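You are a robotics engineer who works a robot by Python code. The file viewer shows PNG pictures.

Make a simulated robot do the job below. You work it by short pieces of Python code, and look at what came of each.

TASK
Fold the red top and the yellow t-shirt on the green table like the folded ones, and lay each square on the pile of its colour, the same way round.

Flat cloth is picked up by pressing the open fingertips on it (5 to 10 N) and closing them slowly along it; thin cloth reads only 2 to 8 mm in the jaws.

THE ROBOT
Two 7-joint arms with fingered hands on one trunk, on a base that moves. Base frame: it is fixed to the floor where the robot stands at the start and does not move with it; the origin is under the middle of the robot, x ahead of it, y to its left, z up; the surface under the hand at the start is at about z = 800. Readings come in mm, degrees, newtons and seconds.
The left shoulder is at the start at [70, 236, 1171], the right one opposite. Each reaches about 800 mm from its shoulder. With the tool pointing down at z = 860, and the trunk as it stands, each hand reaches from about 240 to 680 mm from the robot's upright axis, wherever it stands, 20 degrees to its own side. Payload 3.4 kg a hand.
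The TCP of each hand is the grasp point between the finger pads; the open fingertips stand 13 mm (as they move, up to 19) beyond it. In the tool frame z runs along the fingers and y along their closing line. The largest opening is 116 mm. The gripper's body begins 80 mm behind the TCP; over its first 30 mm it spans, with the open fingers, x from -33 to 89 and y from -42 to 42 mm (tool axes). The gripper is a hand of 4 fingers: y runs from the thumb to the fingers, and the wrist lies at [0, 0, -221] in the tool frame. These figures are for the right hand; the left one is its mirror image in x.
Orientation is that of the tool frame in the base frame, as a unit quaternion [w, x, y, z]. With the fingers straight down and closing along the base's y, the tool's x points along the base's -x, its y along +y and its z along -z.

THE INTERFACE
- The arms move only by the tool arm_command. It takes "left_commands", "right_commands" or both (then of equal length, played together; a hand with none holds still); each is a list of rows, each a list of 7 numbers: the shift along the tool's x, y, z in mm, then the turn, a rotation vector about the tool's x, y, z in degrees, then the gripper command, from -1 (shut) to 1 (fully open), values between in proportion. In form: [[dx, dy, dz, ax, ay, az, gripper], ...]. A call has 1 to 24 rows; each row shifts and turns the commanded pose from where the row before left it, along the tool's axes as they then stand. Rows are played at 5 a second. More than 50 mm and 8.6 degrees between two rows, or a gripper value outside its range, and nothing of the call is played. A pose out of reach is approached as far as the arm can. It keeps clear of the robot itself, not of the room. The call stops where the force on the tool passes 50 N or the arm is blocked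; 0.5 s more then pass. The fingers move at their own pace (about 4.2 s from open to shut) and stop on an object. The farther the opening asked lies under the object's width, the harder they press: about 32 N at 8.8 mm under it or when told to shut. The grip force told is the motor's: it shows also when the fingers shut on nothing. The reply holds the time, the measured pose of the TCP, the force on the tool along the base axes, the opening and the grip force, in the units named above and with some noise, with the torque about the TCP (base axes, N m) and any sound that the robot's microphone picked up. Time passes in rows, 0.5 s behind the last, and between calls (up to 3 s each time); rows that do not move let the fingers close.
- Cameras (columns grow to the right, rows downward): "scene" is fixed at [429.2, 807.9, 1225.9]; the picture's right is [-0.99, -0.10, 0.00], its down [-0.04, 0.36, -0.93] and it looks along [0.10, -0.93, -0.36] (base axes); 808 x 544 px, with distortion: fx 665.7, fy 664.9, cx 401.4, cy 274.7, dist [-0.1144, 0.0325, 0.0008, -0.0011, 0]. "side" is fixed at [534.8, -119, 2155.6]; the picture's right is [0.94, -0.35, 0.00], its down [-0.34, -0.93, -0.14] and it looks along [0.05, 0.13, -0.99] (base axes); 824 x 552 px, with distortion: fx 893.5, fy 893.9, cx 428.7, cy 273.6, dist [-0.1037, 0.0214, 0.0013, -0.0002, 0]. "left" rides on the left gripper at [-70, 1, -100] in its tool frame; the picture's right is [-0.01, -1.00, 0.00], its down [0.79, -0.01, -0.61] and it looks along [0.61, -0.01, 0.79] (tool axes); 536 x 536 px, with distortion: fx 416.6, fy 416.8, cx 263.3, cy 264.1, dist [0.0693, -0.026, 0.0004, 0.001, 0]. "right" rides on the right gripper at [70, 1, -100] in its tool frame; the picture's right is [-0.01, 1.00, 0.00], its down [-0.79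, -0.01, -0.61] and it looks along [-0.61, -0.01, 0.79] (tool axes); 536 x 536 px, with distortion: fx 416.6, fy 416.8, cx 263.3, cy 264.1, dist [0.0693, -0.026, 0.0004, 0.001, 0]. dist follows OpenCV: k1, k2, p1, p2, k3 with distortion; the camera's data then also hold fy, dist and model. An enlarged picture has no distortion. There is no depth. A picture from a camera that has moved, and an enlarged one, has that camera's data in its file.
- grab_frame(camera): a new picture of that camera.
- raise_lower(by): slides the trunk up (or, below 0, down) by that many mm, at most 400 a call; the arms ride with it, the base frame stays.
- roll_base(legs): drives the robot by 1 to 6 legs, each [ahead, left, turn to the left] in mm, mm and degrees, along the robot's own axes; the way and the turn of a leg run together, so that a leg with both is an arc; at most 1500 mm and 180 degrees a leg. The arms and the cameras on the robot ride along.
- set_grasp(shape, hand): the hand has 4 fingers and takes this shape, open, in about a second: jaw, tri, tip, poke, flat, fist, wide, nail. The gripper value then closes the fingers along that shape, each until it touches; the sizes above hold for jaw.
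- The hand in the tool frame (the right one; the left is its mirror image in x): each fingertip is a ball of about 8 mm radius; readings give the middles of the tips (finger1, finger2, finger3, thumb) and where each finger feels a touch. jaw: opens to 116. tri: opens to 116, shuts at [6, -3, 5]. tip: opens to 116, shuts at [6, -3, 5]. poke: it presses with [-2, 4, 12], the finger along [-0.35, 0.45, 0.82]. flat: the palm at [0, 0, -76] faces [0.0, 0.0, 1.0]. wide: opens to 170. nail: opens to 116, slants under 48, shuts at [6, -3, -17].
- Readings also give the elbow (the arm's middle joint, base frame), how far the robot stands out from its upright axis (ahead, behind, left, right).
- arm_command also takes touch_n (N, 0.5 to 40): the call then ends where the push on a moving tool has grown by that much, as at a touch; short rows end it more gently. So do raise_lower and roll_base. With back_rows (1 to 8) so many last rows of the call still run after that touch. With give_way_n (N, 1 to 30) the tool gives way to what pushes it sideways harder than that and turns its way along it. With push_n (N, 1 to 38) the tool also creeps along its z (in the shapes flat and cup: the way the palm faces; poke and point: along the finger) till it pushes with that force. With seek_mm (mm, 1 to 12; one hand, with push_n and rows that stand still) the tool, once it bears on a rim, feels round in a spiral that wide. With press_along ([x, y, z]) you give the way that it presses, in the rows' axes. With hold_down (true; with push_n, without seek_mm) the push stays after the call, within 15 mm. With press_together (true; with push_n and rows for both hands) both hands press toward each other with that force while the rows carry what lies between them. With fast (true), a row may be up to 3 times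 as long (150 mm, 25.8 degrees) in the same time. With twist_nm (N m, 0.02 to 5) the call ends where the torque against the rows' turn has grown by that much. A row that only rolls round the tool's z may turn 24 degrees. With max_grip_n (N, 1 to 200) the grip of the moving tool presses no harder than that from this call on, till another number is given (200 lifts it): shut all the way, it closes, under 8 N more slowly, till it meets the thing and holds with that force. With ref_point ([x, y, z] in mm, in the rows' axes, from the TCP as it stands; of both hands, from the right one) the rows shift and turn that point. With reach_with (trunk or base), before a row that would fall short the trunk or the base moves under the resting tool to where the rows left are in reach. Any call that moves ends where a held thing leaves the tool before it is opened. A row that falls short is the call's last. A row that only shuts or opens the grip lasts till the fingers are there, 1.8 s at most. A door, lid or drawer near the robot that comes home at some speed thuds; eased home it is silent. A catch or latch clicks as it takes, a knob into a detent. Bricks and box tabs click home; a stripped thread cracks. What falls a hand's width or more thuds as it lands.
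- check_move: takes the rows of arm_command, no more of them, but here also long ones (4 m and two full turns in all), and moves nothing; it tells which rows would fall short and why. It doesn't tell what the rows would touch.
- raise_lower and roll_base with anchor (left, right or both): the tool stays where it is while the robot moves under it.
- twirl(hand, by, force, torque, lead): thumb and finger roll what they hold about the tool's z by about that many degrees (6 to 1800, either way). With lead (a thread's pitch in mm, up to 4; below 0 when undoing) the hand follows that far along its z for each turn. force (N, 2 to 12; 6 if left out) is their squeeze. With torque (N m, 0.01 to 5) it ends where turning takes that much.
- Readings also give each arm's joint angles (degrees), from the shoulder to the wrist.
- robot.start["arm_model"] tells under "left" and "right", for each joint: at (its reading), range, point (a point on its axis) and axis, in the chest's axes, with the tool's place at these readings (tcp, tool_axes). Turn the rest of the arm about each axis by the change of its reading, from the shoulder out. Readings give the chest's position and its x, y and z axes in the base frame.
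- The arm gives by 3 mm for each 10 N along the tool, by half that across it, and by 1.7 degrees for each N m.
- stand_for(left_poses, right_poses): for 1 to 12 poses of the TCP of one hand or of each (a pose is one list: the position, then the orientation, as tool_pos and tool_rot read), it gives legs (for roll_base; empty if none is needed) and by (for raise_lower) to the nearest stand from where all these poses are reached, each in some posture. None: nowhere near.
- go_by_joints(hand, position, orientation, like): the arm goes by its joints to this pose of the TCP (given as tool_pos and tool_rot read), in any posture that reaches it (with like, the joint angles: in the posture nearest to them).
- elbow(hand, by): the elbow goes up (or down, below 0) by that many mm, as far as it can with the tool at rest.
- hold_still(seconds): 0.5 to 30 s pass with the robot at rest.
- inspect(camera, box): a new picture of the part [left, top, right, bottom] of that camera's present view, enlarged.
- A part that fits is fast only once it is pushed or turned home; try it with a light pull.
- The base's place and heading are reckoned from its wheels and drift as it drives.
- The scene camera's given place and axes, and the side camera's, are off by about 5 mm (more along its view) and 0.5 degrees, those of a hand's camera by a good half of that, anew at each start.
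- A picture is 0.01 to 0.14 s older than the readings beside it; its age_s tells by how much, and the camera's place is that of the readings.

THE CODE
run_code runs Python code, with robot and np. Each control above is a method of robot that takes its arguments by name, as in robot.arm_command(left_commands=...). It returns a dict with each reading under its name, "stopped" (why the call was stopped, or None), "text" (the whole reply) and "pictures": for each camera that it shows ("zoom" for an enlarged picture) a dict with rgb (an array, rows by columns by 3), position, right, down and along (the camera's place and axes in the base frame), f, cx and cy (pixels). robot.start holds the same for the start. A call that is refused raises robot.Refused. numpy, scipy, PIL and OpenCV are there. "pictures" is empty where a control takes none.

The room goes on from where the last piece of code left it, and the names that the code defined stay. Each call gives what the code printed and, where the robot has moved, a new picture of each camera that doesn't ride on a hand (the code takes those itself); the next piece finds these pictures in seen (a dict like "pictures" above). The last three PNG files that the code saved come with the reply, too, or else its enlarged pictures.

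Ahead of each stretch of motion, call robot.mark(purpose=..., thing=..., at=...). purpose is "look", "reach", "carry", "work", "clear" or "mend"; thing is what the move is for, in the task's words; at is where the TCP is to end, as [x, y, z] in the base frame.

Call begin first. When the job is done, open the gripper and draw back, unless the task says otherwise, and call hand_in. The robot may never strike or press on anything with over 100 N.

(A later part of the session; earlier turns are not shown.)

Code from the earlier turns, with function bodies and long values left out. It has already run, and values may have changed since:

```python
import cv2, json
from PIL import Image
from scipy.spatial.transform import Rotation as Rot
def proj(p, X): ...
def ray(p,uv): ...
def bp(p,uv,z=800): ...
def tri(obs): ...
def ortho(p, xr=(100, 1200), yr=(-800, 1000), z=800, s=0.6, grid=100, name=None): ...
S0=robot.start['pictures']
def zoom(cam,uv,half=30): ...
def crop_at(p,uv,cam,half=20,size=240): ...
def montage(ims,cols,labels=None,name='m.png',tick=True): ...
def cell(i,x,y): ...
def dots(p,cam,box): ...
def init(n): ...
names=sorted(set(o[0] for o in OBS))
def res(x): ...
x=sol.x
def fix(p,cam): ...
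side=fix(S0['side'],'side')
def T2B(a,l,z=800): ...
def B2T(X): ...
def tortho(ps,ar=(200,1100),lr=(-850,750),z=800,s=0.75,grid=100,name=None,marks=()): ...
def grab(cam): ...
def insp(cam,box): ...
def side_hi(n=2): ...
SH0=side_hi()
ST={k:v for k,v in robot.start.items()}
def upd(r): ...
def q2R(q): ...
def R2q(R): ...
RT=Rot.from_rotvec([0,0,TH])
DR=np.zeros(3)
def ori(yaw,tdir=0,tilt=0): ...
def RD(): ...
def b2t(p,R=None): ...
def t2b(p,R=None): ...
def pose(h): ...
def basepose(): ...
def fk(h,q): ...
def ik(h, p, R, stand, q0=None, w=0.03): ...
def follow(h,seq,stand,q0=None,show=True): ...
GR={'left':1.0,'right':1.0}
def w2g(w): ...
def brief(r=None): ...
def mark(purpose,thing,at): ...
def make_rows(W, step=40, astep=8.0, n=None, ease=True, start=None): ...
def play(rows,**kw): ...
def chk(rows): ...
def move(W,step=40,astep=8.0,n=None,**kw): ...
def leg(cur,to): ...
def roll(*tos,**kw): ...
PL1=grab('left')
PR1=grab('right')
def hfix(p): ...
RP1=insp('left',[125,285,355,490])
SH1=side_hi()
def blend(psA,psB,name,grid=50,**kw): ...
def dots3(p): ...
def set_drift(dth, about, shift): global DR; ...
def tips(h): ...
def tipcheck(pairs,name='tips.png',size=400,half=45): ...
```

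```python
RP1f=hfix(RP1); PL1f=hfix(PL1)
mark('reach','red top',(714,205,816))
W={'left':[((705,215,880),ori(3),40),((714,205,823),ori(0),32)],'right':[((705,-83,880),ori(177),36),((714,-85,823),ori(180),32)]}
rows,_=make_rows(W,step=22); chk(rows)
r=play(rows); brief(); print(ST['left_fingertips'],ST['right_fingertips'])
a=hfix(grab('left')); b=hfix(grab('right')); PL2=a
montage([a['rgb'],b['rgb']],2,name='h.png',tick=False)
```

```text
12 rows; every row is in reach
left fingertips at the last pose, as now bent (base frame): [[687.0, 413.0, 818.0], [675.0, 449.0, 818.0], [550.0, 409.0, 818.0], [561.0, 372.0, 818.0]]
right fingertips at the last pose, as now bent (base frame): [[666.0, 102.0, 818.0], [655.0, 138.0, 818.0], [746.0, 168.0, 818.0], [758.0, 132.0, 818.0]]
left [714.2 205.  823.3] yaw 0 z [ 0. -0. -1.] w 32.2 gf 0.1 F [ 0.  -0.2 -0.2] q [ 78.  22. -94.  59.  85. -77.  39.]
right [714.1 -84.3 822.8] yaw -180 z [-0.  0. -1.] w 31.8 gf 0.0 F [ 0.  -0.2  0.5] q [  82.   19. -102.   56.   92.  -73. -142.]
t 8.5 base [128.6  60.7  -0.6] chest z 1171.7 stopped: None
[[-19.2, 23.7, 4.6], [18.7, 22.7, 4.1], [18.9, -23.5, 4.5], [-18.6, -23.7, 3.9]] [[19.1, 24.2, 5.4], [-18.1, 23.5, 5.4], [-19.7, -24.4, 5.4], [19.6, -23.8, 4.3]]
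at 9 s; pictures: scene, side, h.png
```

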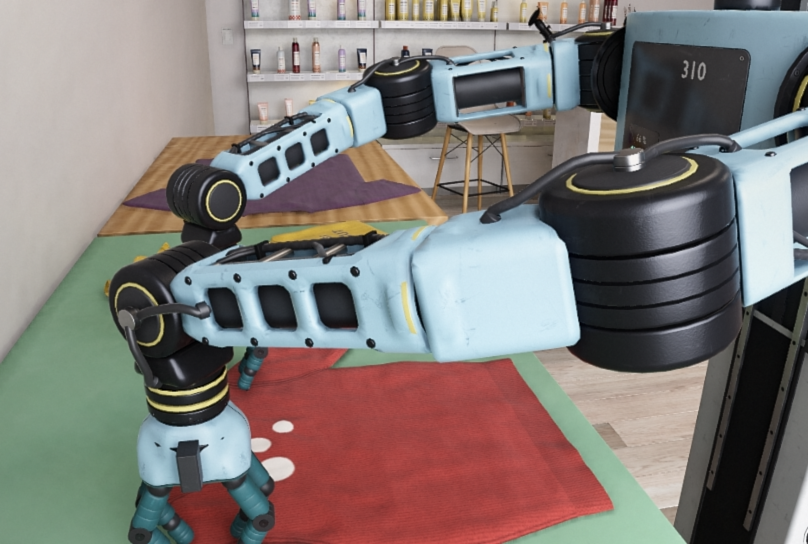

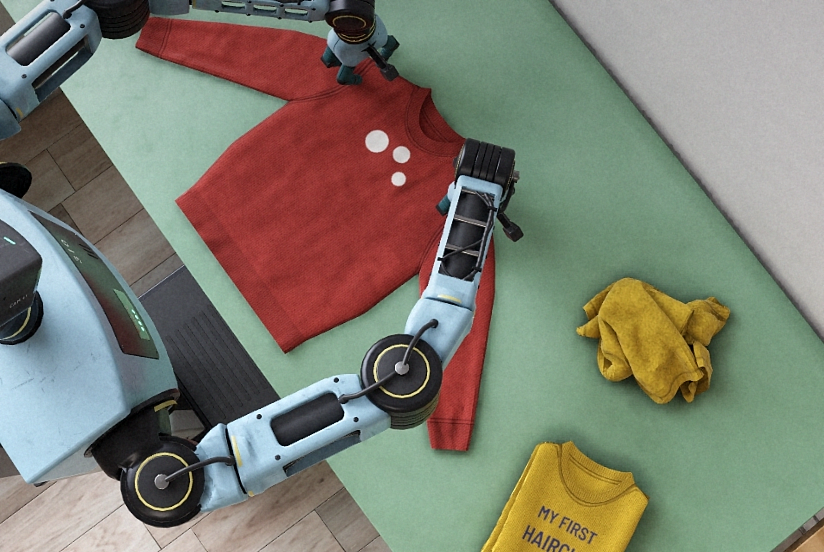

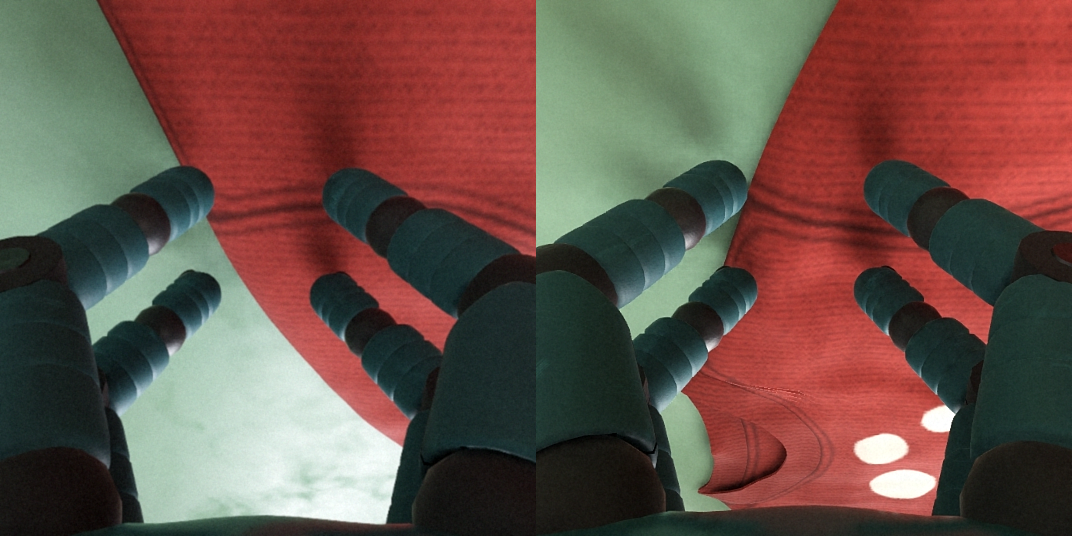

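```python
def pinch(hs,push=7,n0=4,n=8,extra=2,**kw):
    rows={}
    for h in hs:
        g0=GR[h]; rows[h]=[[0,0,0,0,0,0,g0]]*n0+[[0,0,0,0,0,0,float(g)] for g in np.linspace(g0,-1,n+1)[1:]]+[[0,0,0,0,0,0,-1]]*extra
    return play(rows,push_n=push,**kw)
def hands(name='h.png'):
    a=hfix(grab('left')); b=hfix(grab('right')); montage([a['rgb'],b['rgb']],2,name=name,tick=False); return a,b
r=pinch(['left','right']); print(r['text']); brief(); hands();
```

```text
t: 14.4
left_tool_pos: [617.7, 409.6, 812.9]
left_tool_rot: [0.004, 0.588, 0.809, -0.001]
left_wrist_force: [-0.4, -1.6, 6.9]
left_mean force: [0.13, -0.22, 5.43]
left_ft_torque: [-0.05, -0.02, -0.01]
left_width: 8.8
left_grasp_force: 32.3
left_shape: jaw
left_fingertips: [[-18.7, 7.0, 2.9], [19.0, 3.6, 2.4], [19.2, -5.3, 2.3], [-17.9, -9.3, 2.1]]
left_joint angles: [77.0, 21.1, -93.8, 57.3, 84.3, -75.8, 38.2]
left_elbow: [329.0, 485.0, 1110.0]
right_tool_pos: [705.6, 134.6, 812.6]
right_tool_rot: [-0.002, 0.808, -0.589, -0.002]
right_wrist_force: [-0.1, 0.6, 5.7]
right_mean force: [0.07, -0.42, 5.35]
right_ft_torque: [0.16, 0.05, -0.01]
right_width: 9.9
right_grasp_force: 31.6
right_shape: jaw
right_fingertips: [[18.5, 5.5, 2.2], [-19.1, 8.8, 1.7], [-18.6, -8.0, 2.7], [19.0, -10.8, 3.0]]
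right_joint angles: [81.0, 17.8, -102.3, 54.6, 91.8, -72.5, -143.3]
right_elbow: [512.0, -87.0, 1124.0]
left joints allow a turn about the tool's z of: [210.0, -130.0]
right joints allow a turn about the tool's z of: [310.0, -20.0]
trunk travel left (down, up): [-678.0, 262.0]
robot x, y, heading: [104.2, 94.7, 17.1]
stands out: [640.0, 260.0, 370.0, 360.0]
chest position: [107.7, 95.2, 1171.8]
chest axes: [[0.9557, 0.2944, -0.0017], [-0.2944, 0.9557, 0.0], [0.0016, 0.0005, 1.0]]
left [713.5 204.4 812.9] yaw 0 z [ 0.   -0.01 -1.  ] w 8.8 gf 32.3 F [-0.8 -1.4  6.9] q [ 77.  21. -94.  57.  84. -76.  38.]
right [713.6 -84.3 812.6] yaw -180 z [ 0.    0.01 -1.  ] w 9.9 gf 31.6 F [0.1 0.6 5.7] q [  81.   18. -102.   55.   92.  -72. -143.]
t 14.4 base [128.6  60.7  -0.6] chest z 1171.8 stopped: None
at 14 s; pictures: scene, side, h.png
```

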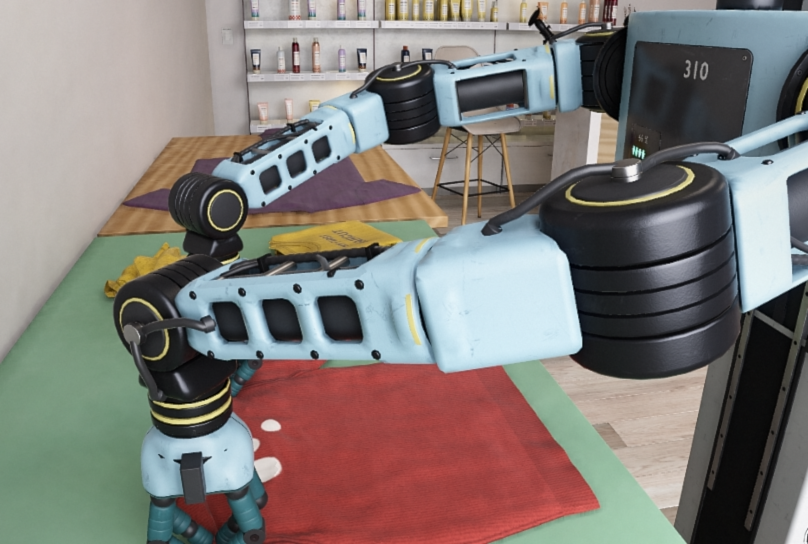

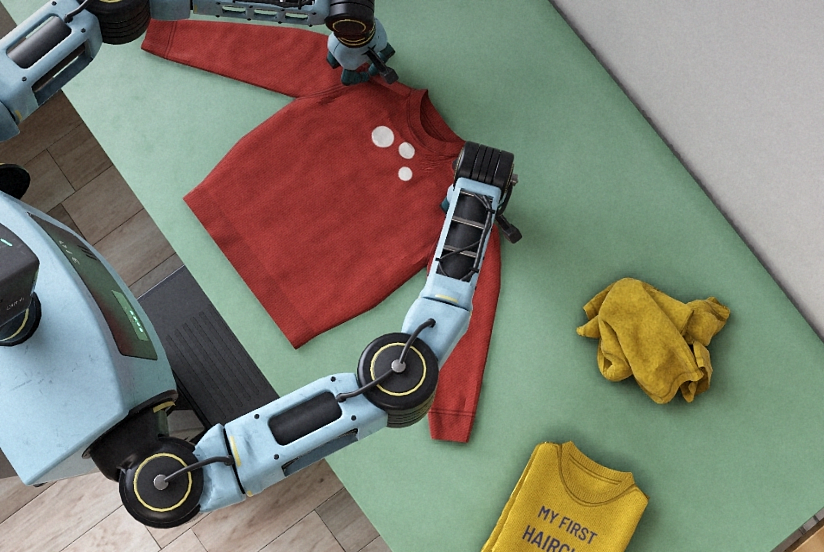

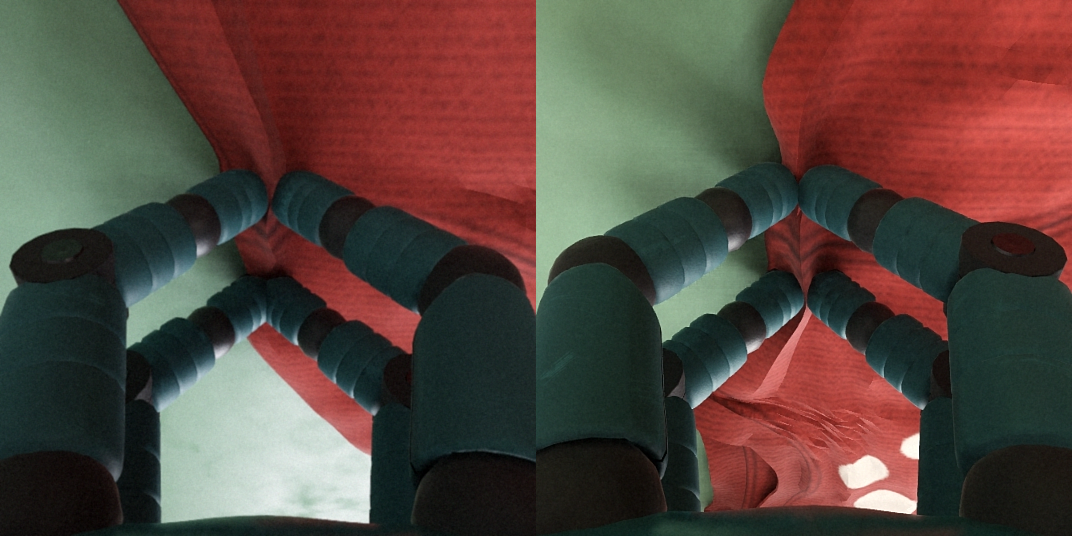

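```python
mark('work','red top',(830,205,1195))
path=[(712,860,0),(690,980,15),(720,1120,30),(830,1195,42)]
W={'left':[((a,205,z),ori(0,0,t)) for a,z,t in path],'right':[((a,-85,z),ori(180,0,t)) for a,z,t in path]}
rows,_=make_rows(W,step=28); chk(rows)
r=play(rows); brief(); hands();
```

```text
17 rows; every row is in reach
left fingertips at the last pose, as now bent (base frame): [[743.0, 427.0, 1194.0], [729.0, 463.0, 1193.0], [723.0, 461.0, 1187.0], [731.0, 425.0, 1184.0]]
right fingertips at the last pose, as now bent (base frame): [[820.0, 151.0, 1187.0], [806.0, 187.0, 1185.0], [818.0, 191.0, 1195.0], [831.0, 155.0, 1196.0]]
left [ 831.9  201.6 1191.5] yaw -1 z [ 0.67  0.01 -0.74] w 9.2 gf 32.3 F [-1.6  1.6 -1. ] q [107.  23. -82.  64.  70. -78.  41.]
right [ 830.2  -84.3 1192. ] yaw -180 z [ 0.67  0.   -0.75] w 10.0 gf 31.7 F [-1.7 -4.1 -2.5] q [ 112.   22.  -92.   62.   78.  -73. -139.]
t 18.6 base [128.6  60.7  -0.6] chest z 1170.9 stopped: None
at 19 s; pictures: scene, side, h.png
```

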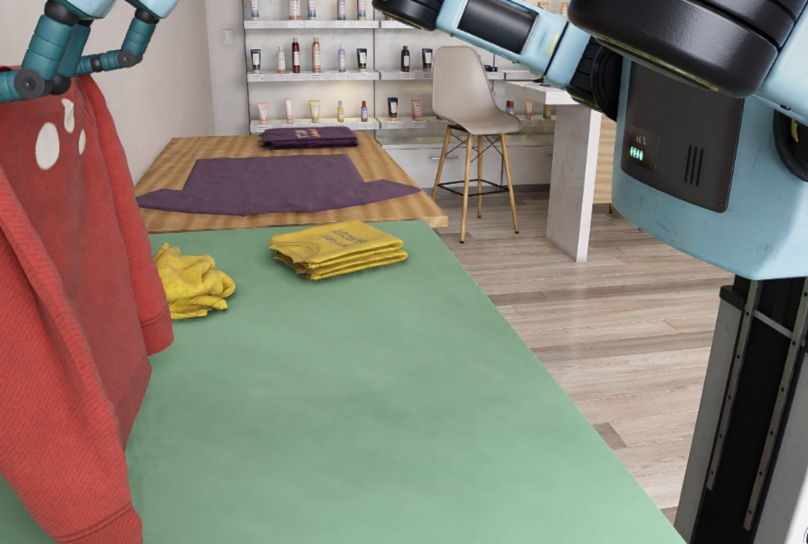

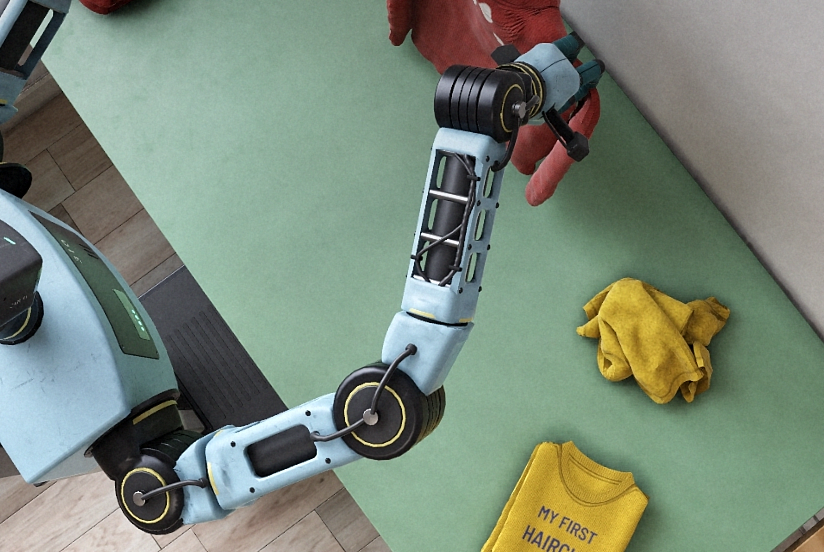

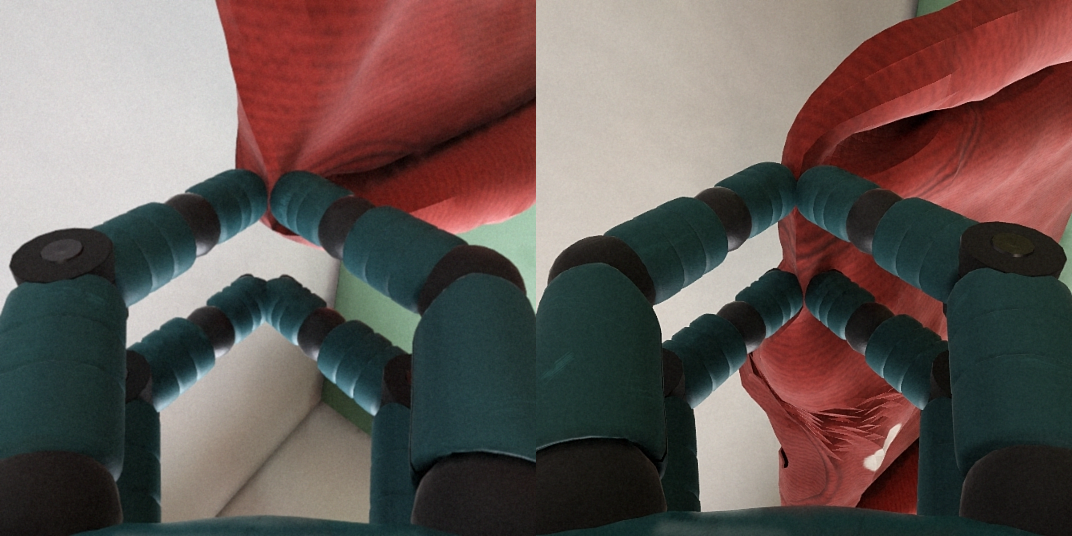

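```python
a=insp('scene',[0,230,300,544]); b=insp('side',[360,0,640,220]); 
Image.fromarray(a['rgb']).save('a.png'); Image.fromarray(b['rgb']).save('b.png')
sc=fix(S0['scene'],'scene')
X,e=tri([(sc,(165,345)),(side,(535,200))]); print('right cuff',np.round(B2T(X)),e)
print(r['text'])
```

```text
right cuff [ 790. -132.  842.] [np.float64(0.7261074930921555), np.float64(0.7261074930923035)]
t: 18.6
left_tool_pos: [731.3, 442.9, 1191.5]
left_tool_rot: [0.207, 0.552, 0.753, 0.292]
left_wrist_force: [-2.0, 1.1, -1.0]
left_ft_torque: [-0.1, -0.29, -0.21]
left_width: 9.2
left_grasp_force: 32.3
left_shape: jaw
left_fingertips: [[-18.7, 7.0, 2.9], [19.0, 3.6, 2.4], [19.2, -5.3, 2.3], [-18.8, -7.6, 2.0]]
left_joint angles: [107.0, 23.2, -82.2, 63.5, 69.6, -78.4, 41.0]
left_elbow: [318.0, 492.0, 1252.0]
right_tool_pos: [816.7, 170.1, 1192.0]
right_tool_rot: [-0.288, 0.756, -0.549, 0.21]
right_wrist_force: [-0.5, -4.4, -2.5]
right_ft_torque: [0.6, -0.32, 0.42]
right_width: 10.0
right_grasp_force: 31.7
right_shape: jaw
right_fingertips: [[18.9, 4.6, 1.7], [-18.4, 7.2, 2.3], [-18.6, -8.0, 2.7], [19.0, -10.8, 3.0]]
right_joint angles: [112.4, 22.2, -91.8, 62.3, 78.2, -73.2, -138.7]
right_elbow: [498.0, -112.0, 1271.0]
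left joints allow a turn about the tool's z of: [210.0, -130.0]
right joints allow a turn about the tool's z of: [320.0, -30.0]
trunk travel left (down, up): [-678.0, 262.0]
robot x, y, heading: [104.2, 94.7, 17.1]
stands out: [720.0, 260.0, 390.0, 380.0]
chest position: [109.8, 95.9, 1170.9]
chest axes: [[0.9557, 0.2944, -0.0037], [-0.2944, 0.9557, -0.0001], [0.0035, 0.0011, 1.0]]
at 22 s; pictures: a.png, b.png
```

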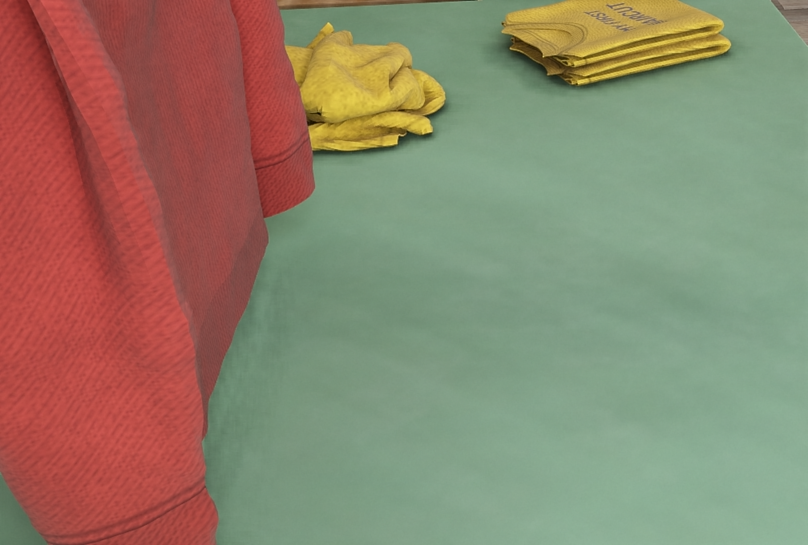

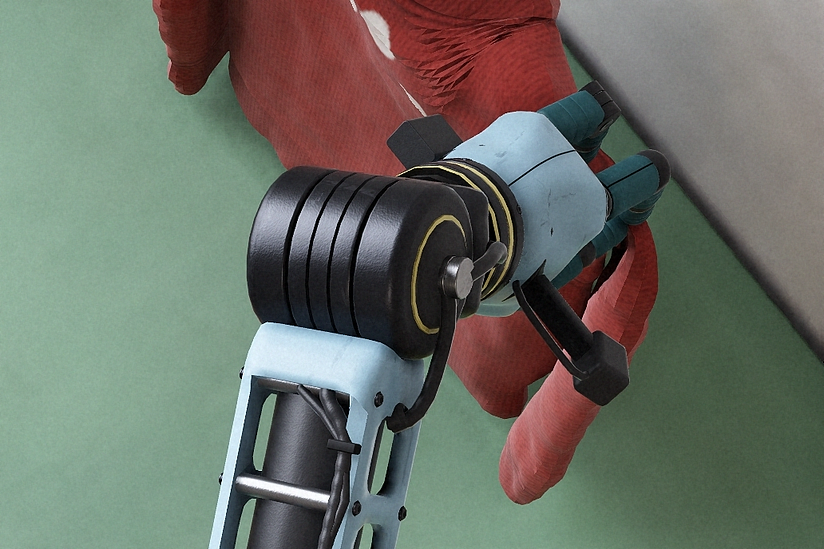

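```python
mark('work','red top',(425,205,826))
path=[(785,1165,42),(690,1080,40),(580,965,30),(490,870,16),(428,828,3)]
W={'left':[((a,203,z),ori(0,0,t)) for a,z,t in path],'right':[((a,-85,z),ori(180,0,t)) for a,z,t in path]}
rows,_=make_rows(W,step=26); chk(rows)
```

```text
22 rows; every row is in reach
left fingertips at the last pose, as now bent (base frame): [[358.0, 306.0, 826.0], [343.0, 342.0, 827.0], [335.0, 339.0, 826.0], [343.0, 302.0, 826.0]]
right fingertips at the last pose, as now bent (base frame): [[436.0, 29.0, 824.0], [423.0, 65.0, 823.0], [437.0, 69.0, 823.0], [450.0, 34.0, 823.0]]
at 22 s; pictures: scene, side
```

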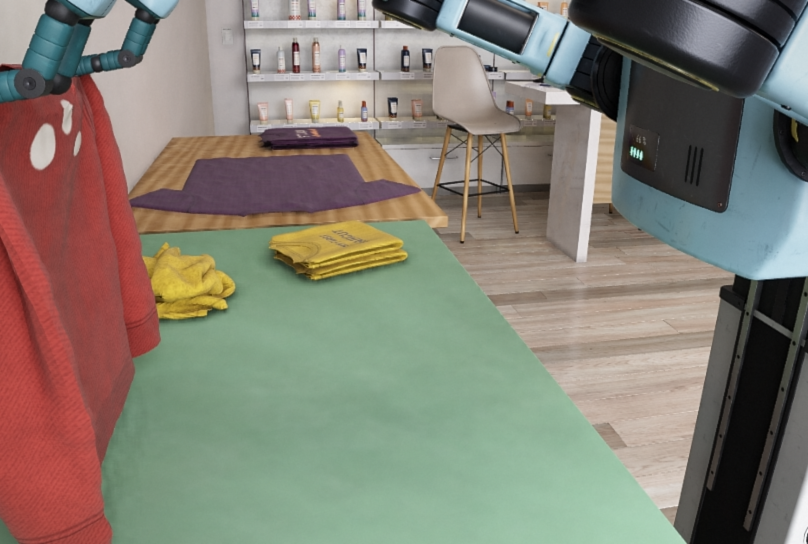

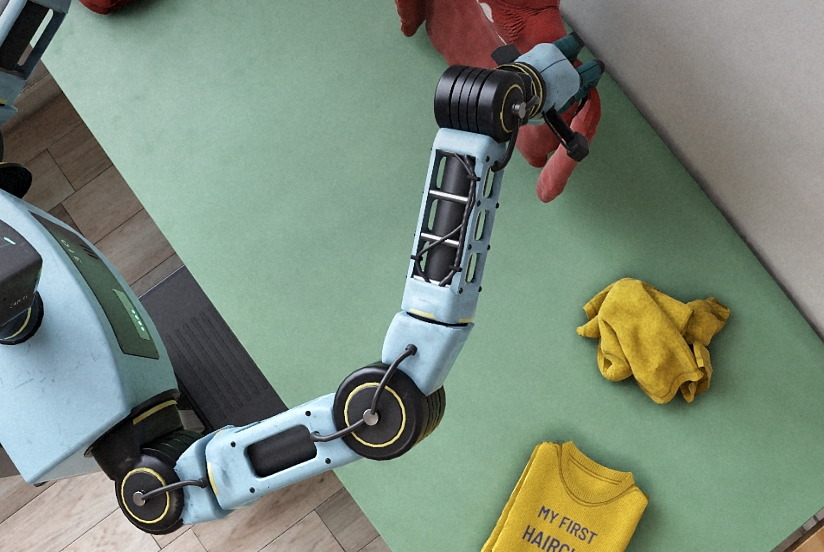

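```python
r=play(rows); brief(); hands();
def top(name='t.png',ar=(280,920),lr=(-330,450),z=806,s=1.5,grid=50,marks=()):
    global SH
    SH=side_hi(); tortho(SH,ar=ar,lr=lr,z=z,s=s,grid=grid,name=name,marks=marks)
top()
```

```text
left [427.4 203.9 828.4] yaw 0 z [ 0.05 -0.   -1.  ] w 9.2 gf 32.0 F [ 0.6 -0.6 -0.3] q [  77.   54. -106.  138.   61.  -78.   89.]
right [429.7 -84.4 826.1] yaw 180 z [ 0.06 -0.   -1.  ] w 10.0 gf 31.8 F [ 0.7 -0.4  0. ] q [  87.   50. -116.  137.   64.  -73.  -88.]
t 28.3 base [128.6  60.7  -0.6] chest z 1171.2 stopped: None
at 28 s; pictures: scene, side, h.png, t.png
```

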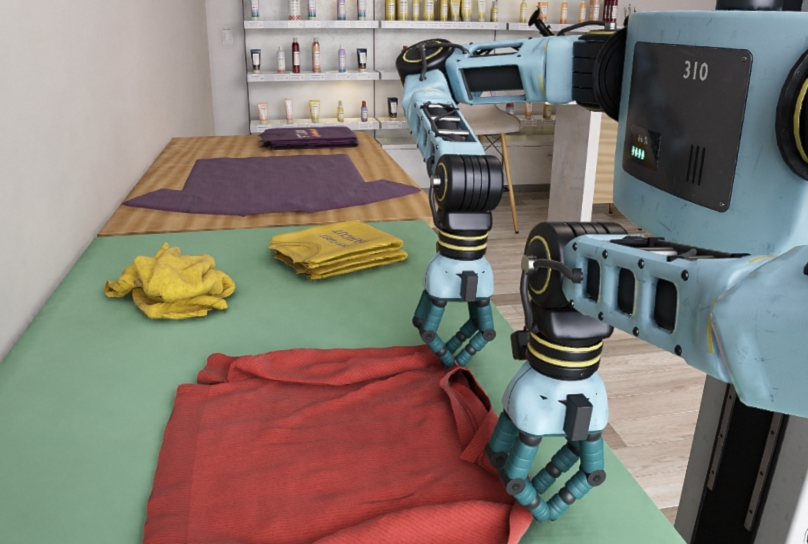

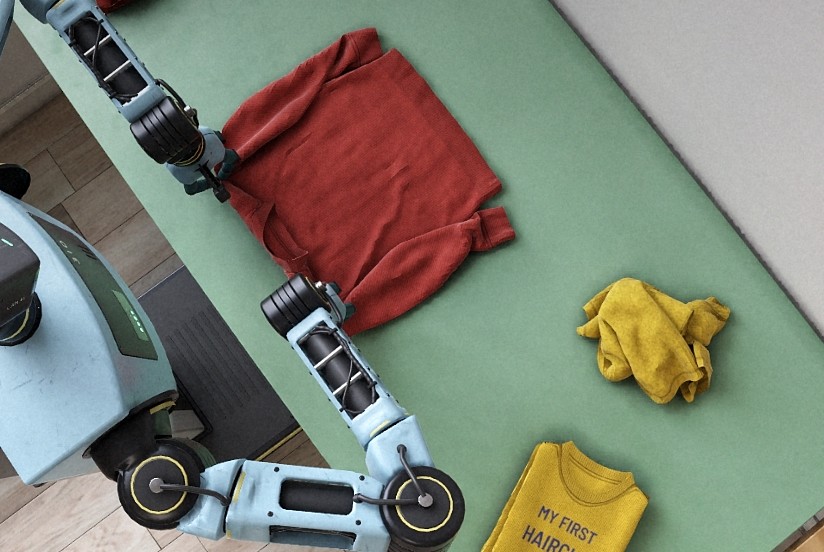

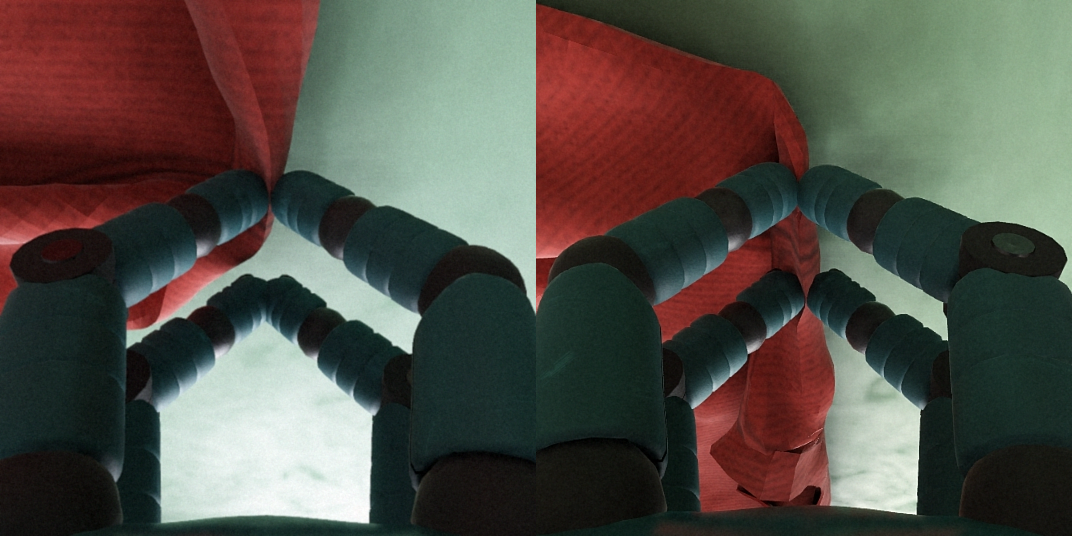

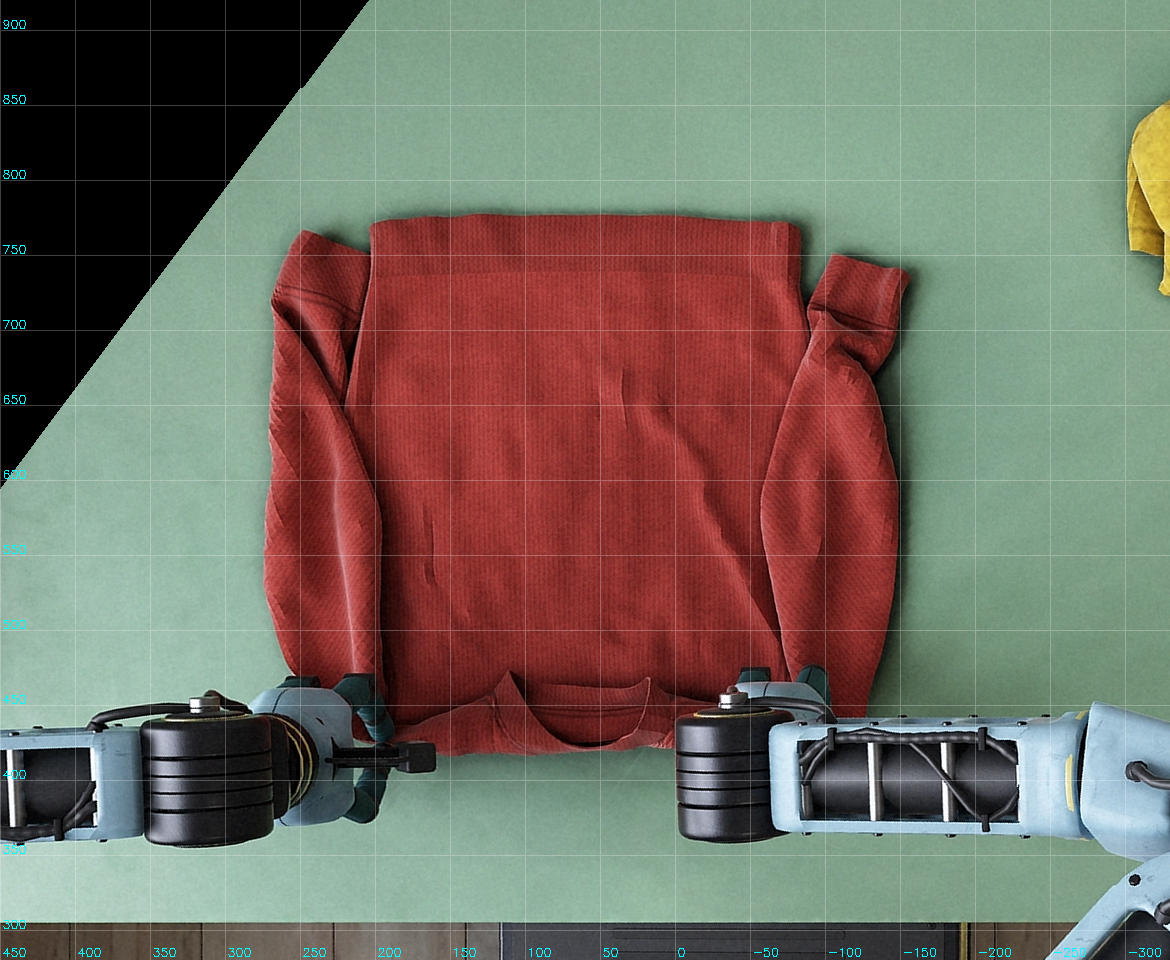

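```python
mark('clear','red top',(430,230,900))
W={'left':[((427,204,828),ori(0,0,3),30)],'right':[((428,-85,827),ori(180,0,3),30)]}
rows,_=make_rows(W,n=6,ease=False)
W2={'left':[((425,208,860),ori(0),32),((435,240,910),ori(-15),32)],'right':[((425,-89,860),ori(180),32),((435,-120,910),ori(165),32)]}
GR={'left':w2g(30),'right':w2g(30)}
rows2,_=make_rows(W2,step=25,start={h:W[h][-1][:2] for h in W})
GR={'left':-1,'right':-1}
r=play({h:rows[h]+rows2[h] for h in rows}); brief(); top()
```

```text
left [434.9 239.8 910.1] yaw -15 z [-0. -0. -1.] w 31.6 gf 0.0 F [ 0.2 -0.7 -0.3] q [ 87.  65. -96. 143.  82. -85.  63.]
right [ 434.7 -119.5  910.5] yaw 165 z [ 0.  0. -1.] w 30.3 gf 0.0 F [-0.3 -0.1 -0.2] q [  98.   62. -107.  142.   84.  -81.  -86.]
t 31.0 base [128.6  60.7  -0.6] chest z 1171.8 stopped: None
at 31 s; pictures: scene, side, t.png
```

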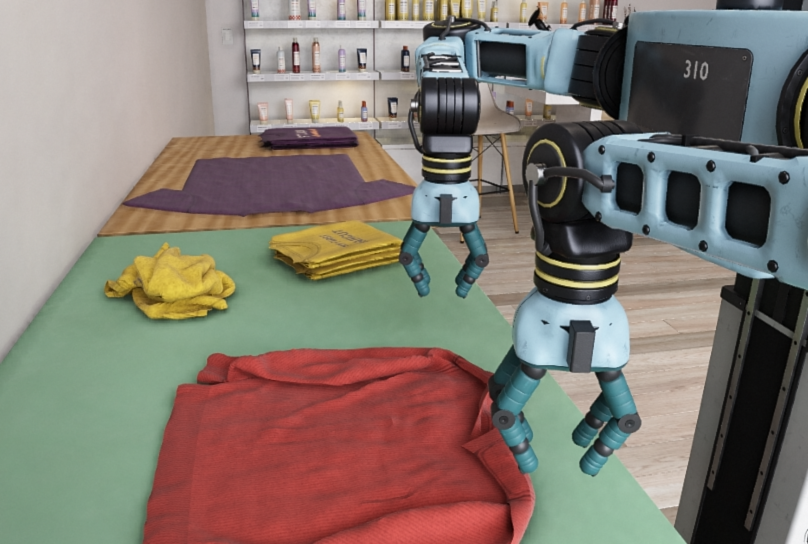

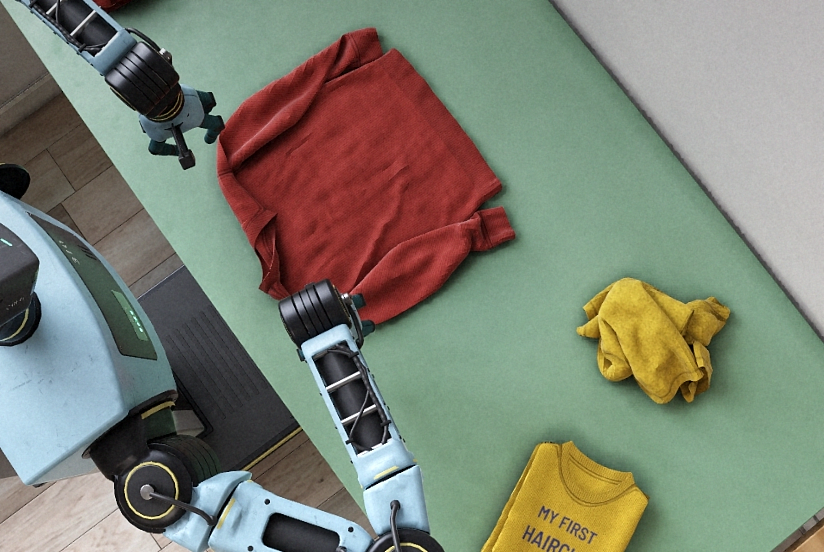

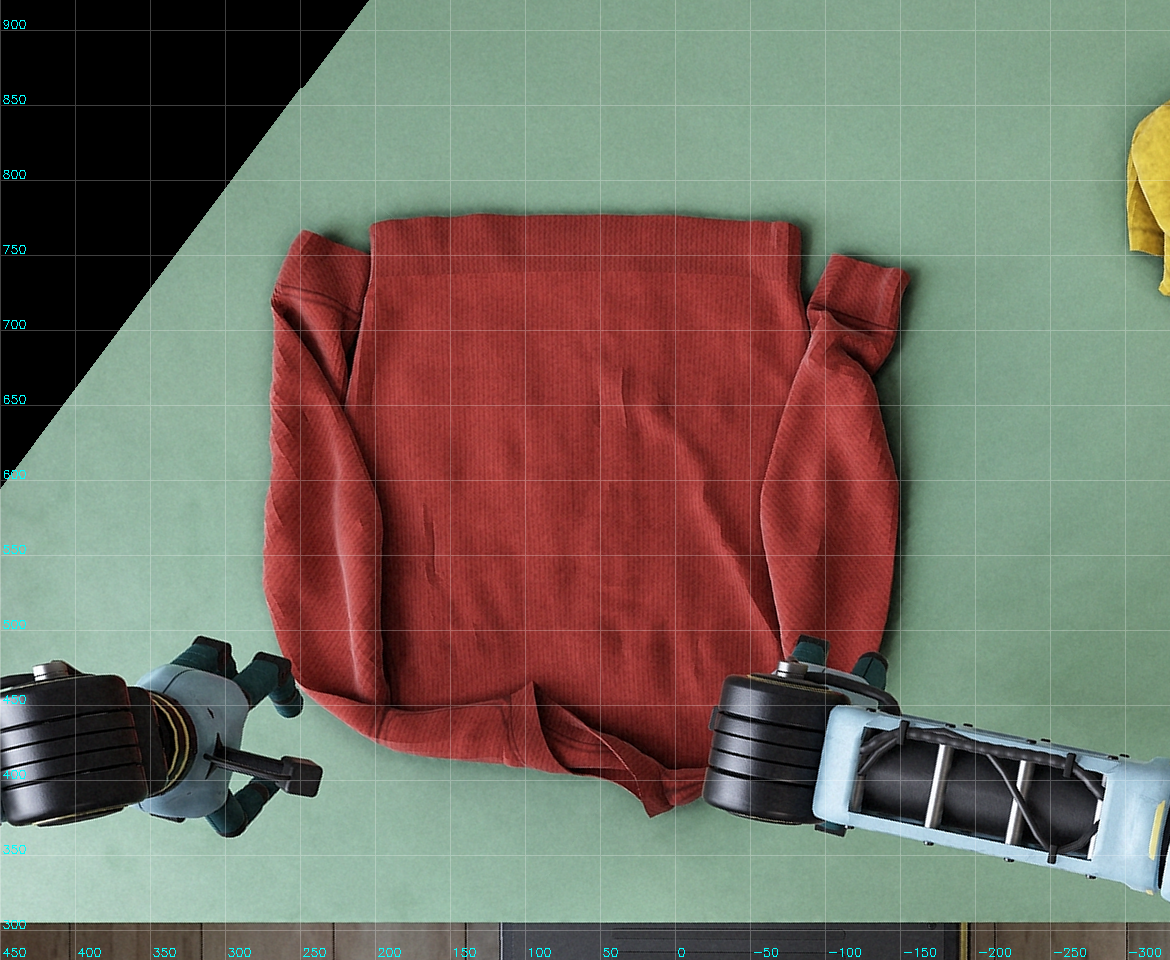

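```python
a,b=hands()
z1=insp('side',[200,110,330,310]); Image.fromarray(z1['rgb']).save('a.png')
z2=insp('scene',[400,330,600,544]); Image.fromarray(z2['rgb']).save('b.png')
```

```text
at 31 s; pictures: h.png, a.png, b.png
```

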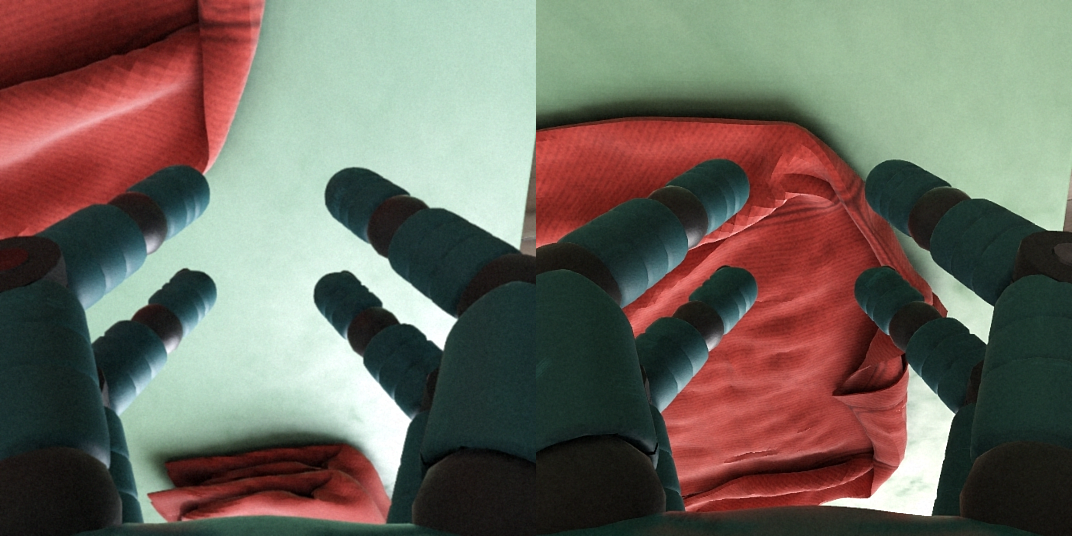

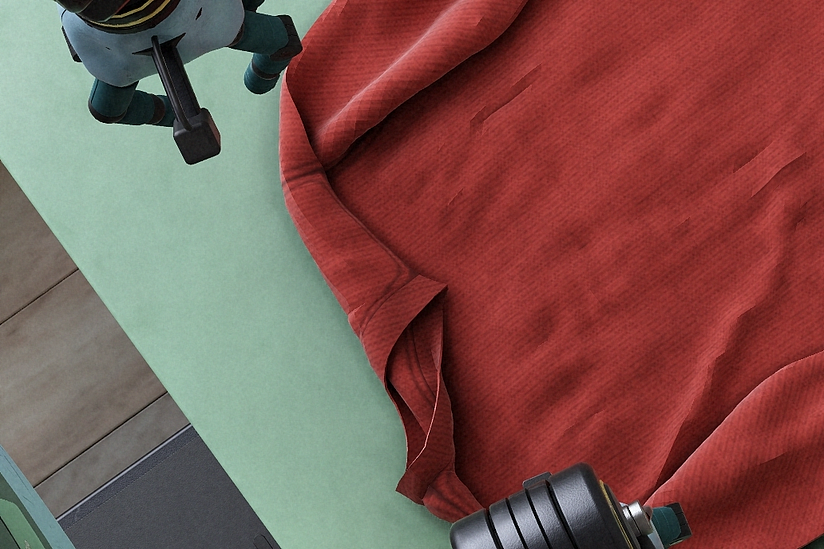

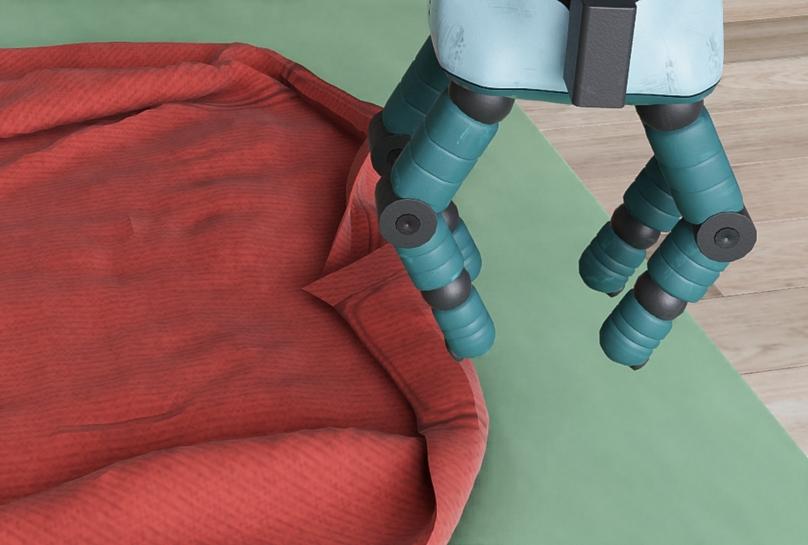

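```python
PL3=a
mark('work','red top',(368,128,821))
W={'left':[((480,150,870),ori(-3,180,6),12),((490,125,824),ori(0,180,10),10)],
   'right':[((560,-135,915),ori(135),30),((640,-130,890),ori(105),30)]}
rows,_=make_rows(W,step=30)
g0=dict(GR); GR={'left':w2g(10),'right':w2g(30)}
W2={'left':[((470,125,821),ori(0,180,10)),((410,126,821),ori(0,180,10)),((368,128,821),ori(0,180,10)),((365,140,860),ori(-5,180,10))],
    'right':[((660,-129,885),ori(98)),((690,-127,875),ori(88)),((705,-126,866),ori(83)),((715,-125,855),ori(80))]}
rows2,_=make_rows(W2,step=14,start={h:W[h][-1][:2] for h in W}); GR=g0
rows={h:rows[h]+rows2[h] for h in rows}; chk(rows)
r=play(rows); brief(); top()
```

```text
24 rows; every row is in reach
left fingertips at the last pose, as now bent (base frame): [[331.0, 229.0, 850.0], [323.0, 266.0, 850.0], [277.0, 256.0, 858.0], [285.0, 219.0, 859.0]]
right fingertips at the last pose, as now bent (base frame): [[698.0, 117.0, 849.0], [735.0, 122.0, 849.0], [742.0, 74.0, 849.0], [704.0, 69.0, 849.0]]
left [364.8 141.3 859.4] yaw -5 z [-0.17  0.01 -0.99] w 10.2 gf 0.0 F [ 0.2 -1.3 -0.4] q [  79.   38. -102.  137.   80.  -82.   95.]
right [ 715.4 -126.3  854.3] yaw 80 z [-0. -0. -1.] w 29.5 gf 0.0 F [-0.3 -0.4  0.3] q [  86.   25. -103.   61.   94.  -76.  -45.]
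t 36.4 base [128.6  60.7  -0.6] chest z 1171.8 stopped: None
at 36 s; pictures: scene, side, t.png
```

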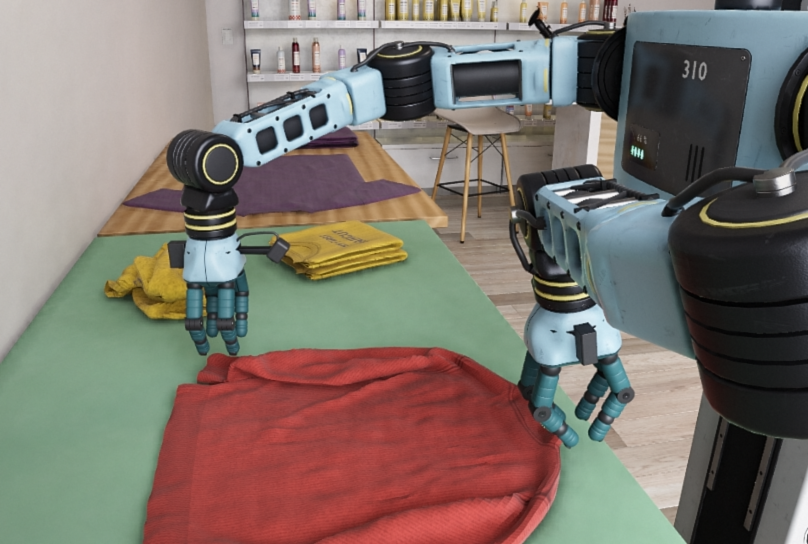

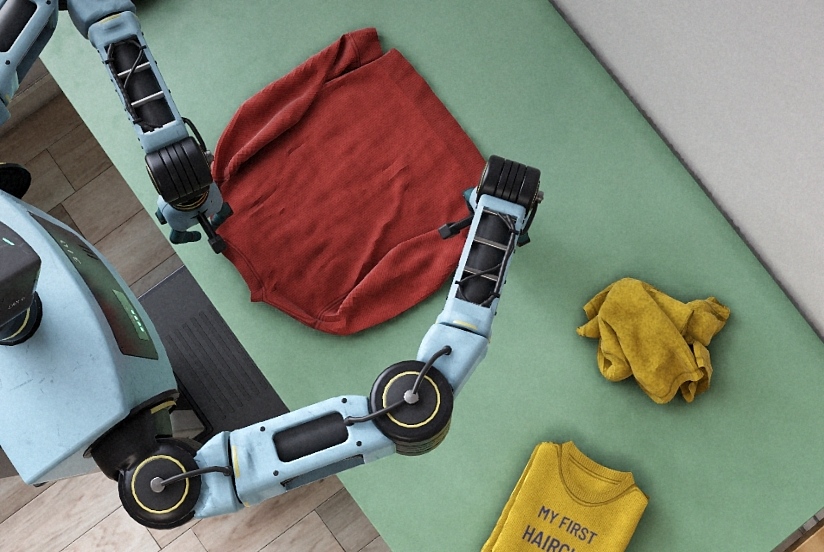

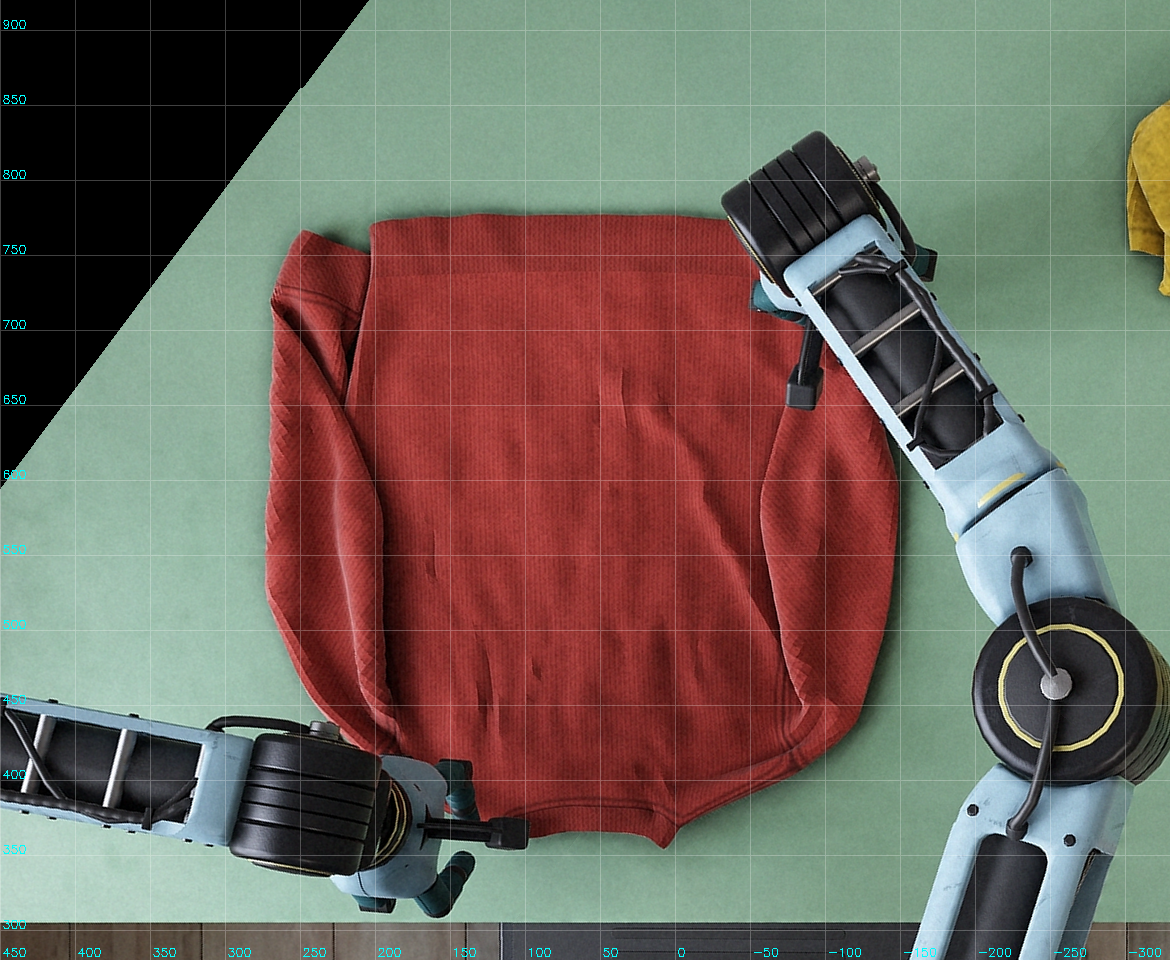

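```python
mark('reach','red top',(728,241,815))
W={'left':[((480,190,900),ori(-35),20),((690,238,880),ori(-100),26),((728,241,828),ori(-107),26)],
   'right':[((717,-126,853),ori(80),26),((719,-126,845),ori(80),26),((721,-126,828),ori(80),26)]}
rows,_=make_rows(W,step=36); chk(rows)
r=play(rows); brief(); hands();
```

```text
14 rows; every row is in reach
left fingertips at the last pose, as now bent (base frame): [[602.0, 435.0, 823.0], [640.0, 435.0, 823.0], [640.0, 461.0, 823.0], [602.0, 461.0, 822.0]]
right fingertips at the last pose, as now bent (base frame): [[703.0, 118.0, 823.0], [741.0, 123.0, 823.0], [747.0, 77.0, 823.0], [709.0, 71.0, 823.0]]
left [728.9 240.  827.1] yaw -107 z [-0.01 -0.01 -1.  ] w 25.1 gf 0.0 F [-0.2 -0.5  0.6] q [ 80.  23. -96.  54.  89. -76. -75.]
right [ 721.1 -125.5  827.8] yaw 80 z [ 0. -0. -1.] w 25.1 gf 0.0 F [ 0.  -0.3  0.4] q [  84.   23. -104.   57.   94.  -73.  -47.]
t 39.7 base [128.6  60.7  -0.6] chest z 1170.8 stopped: None
at 40 s; pictures: scene, side, h.png
```

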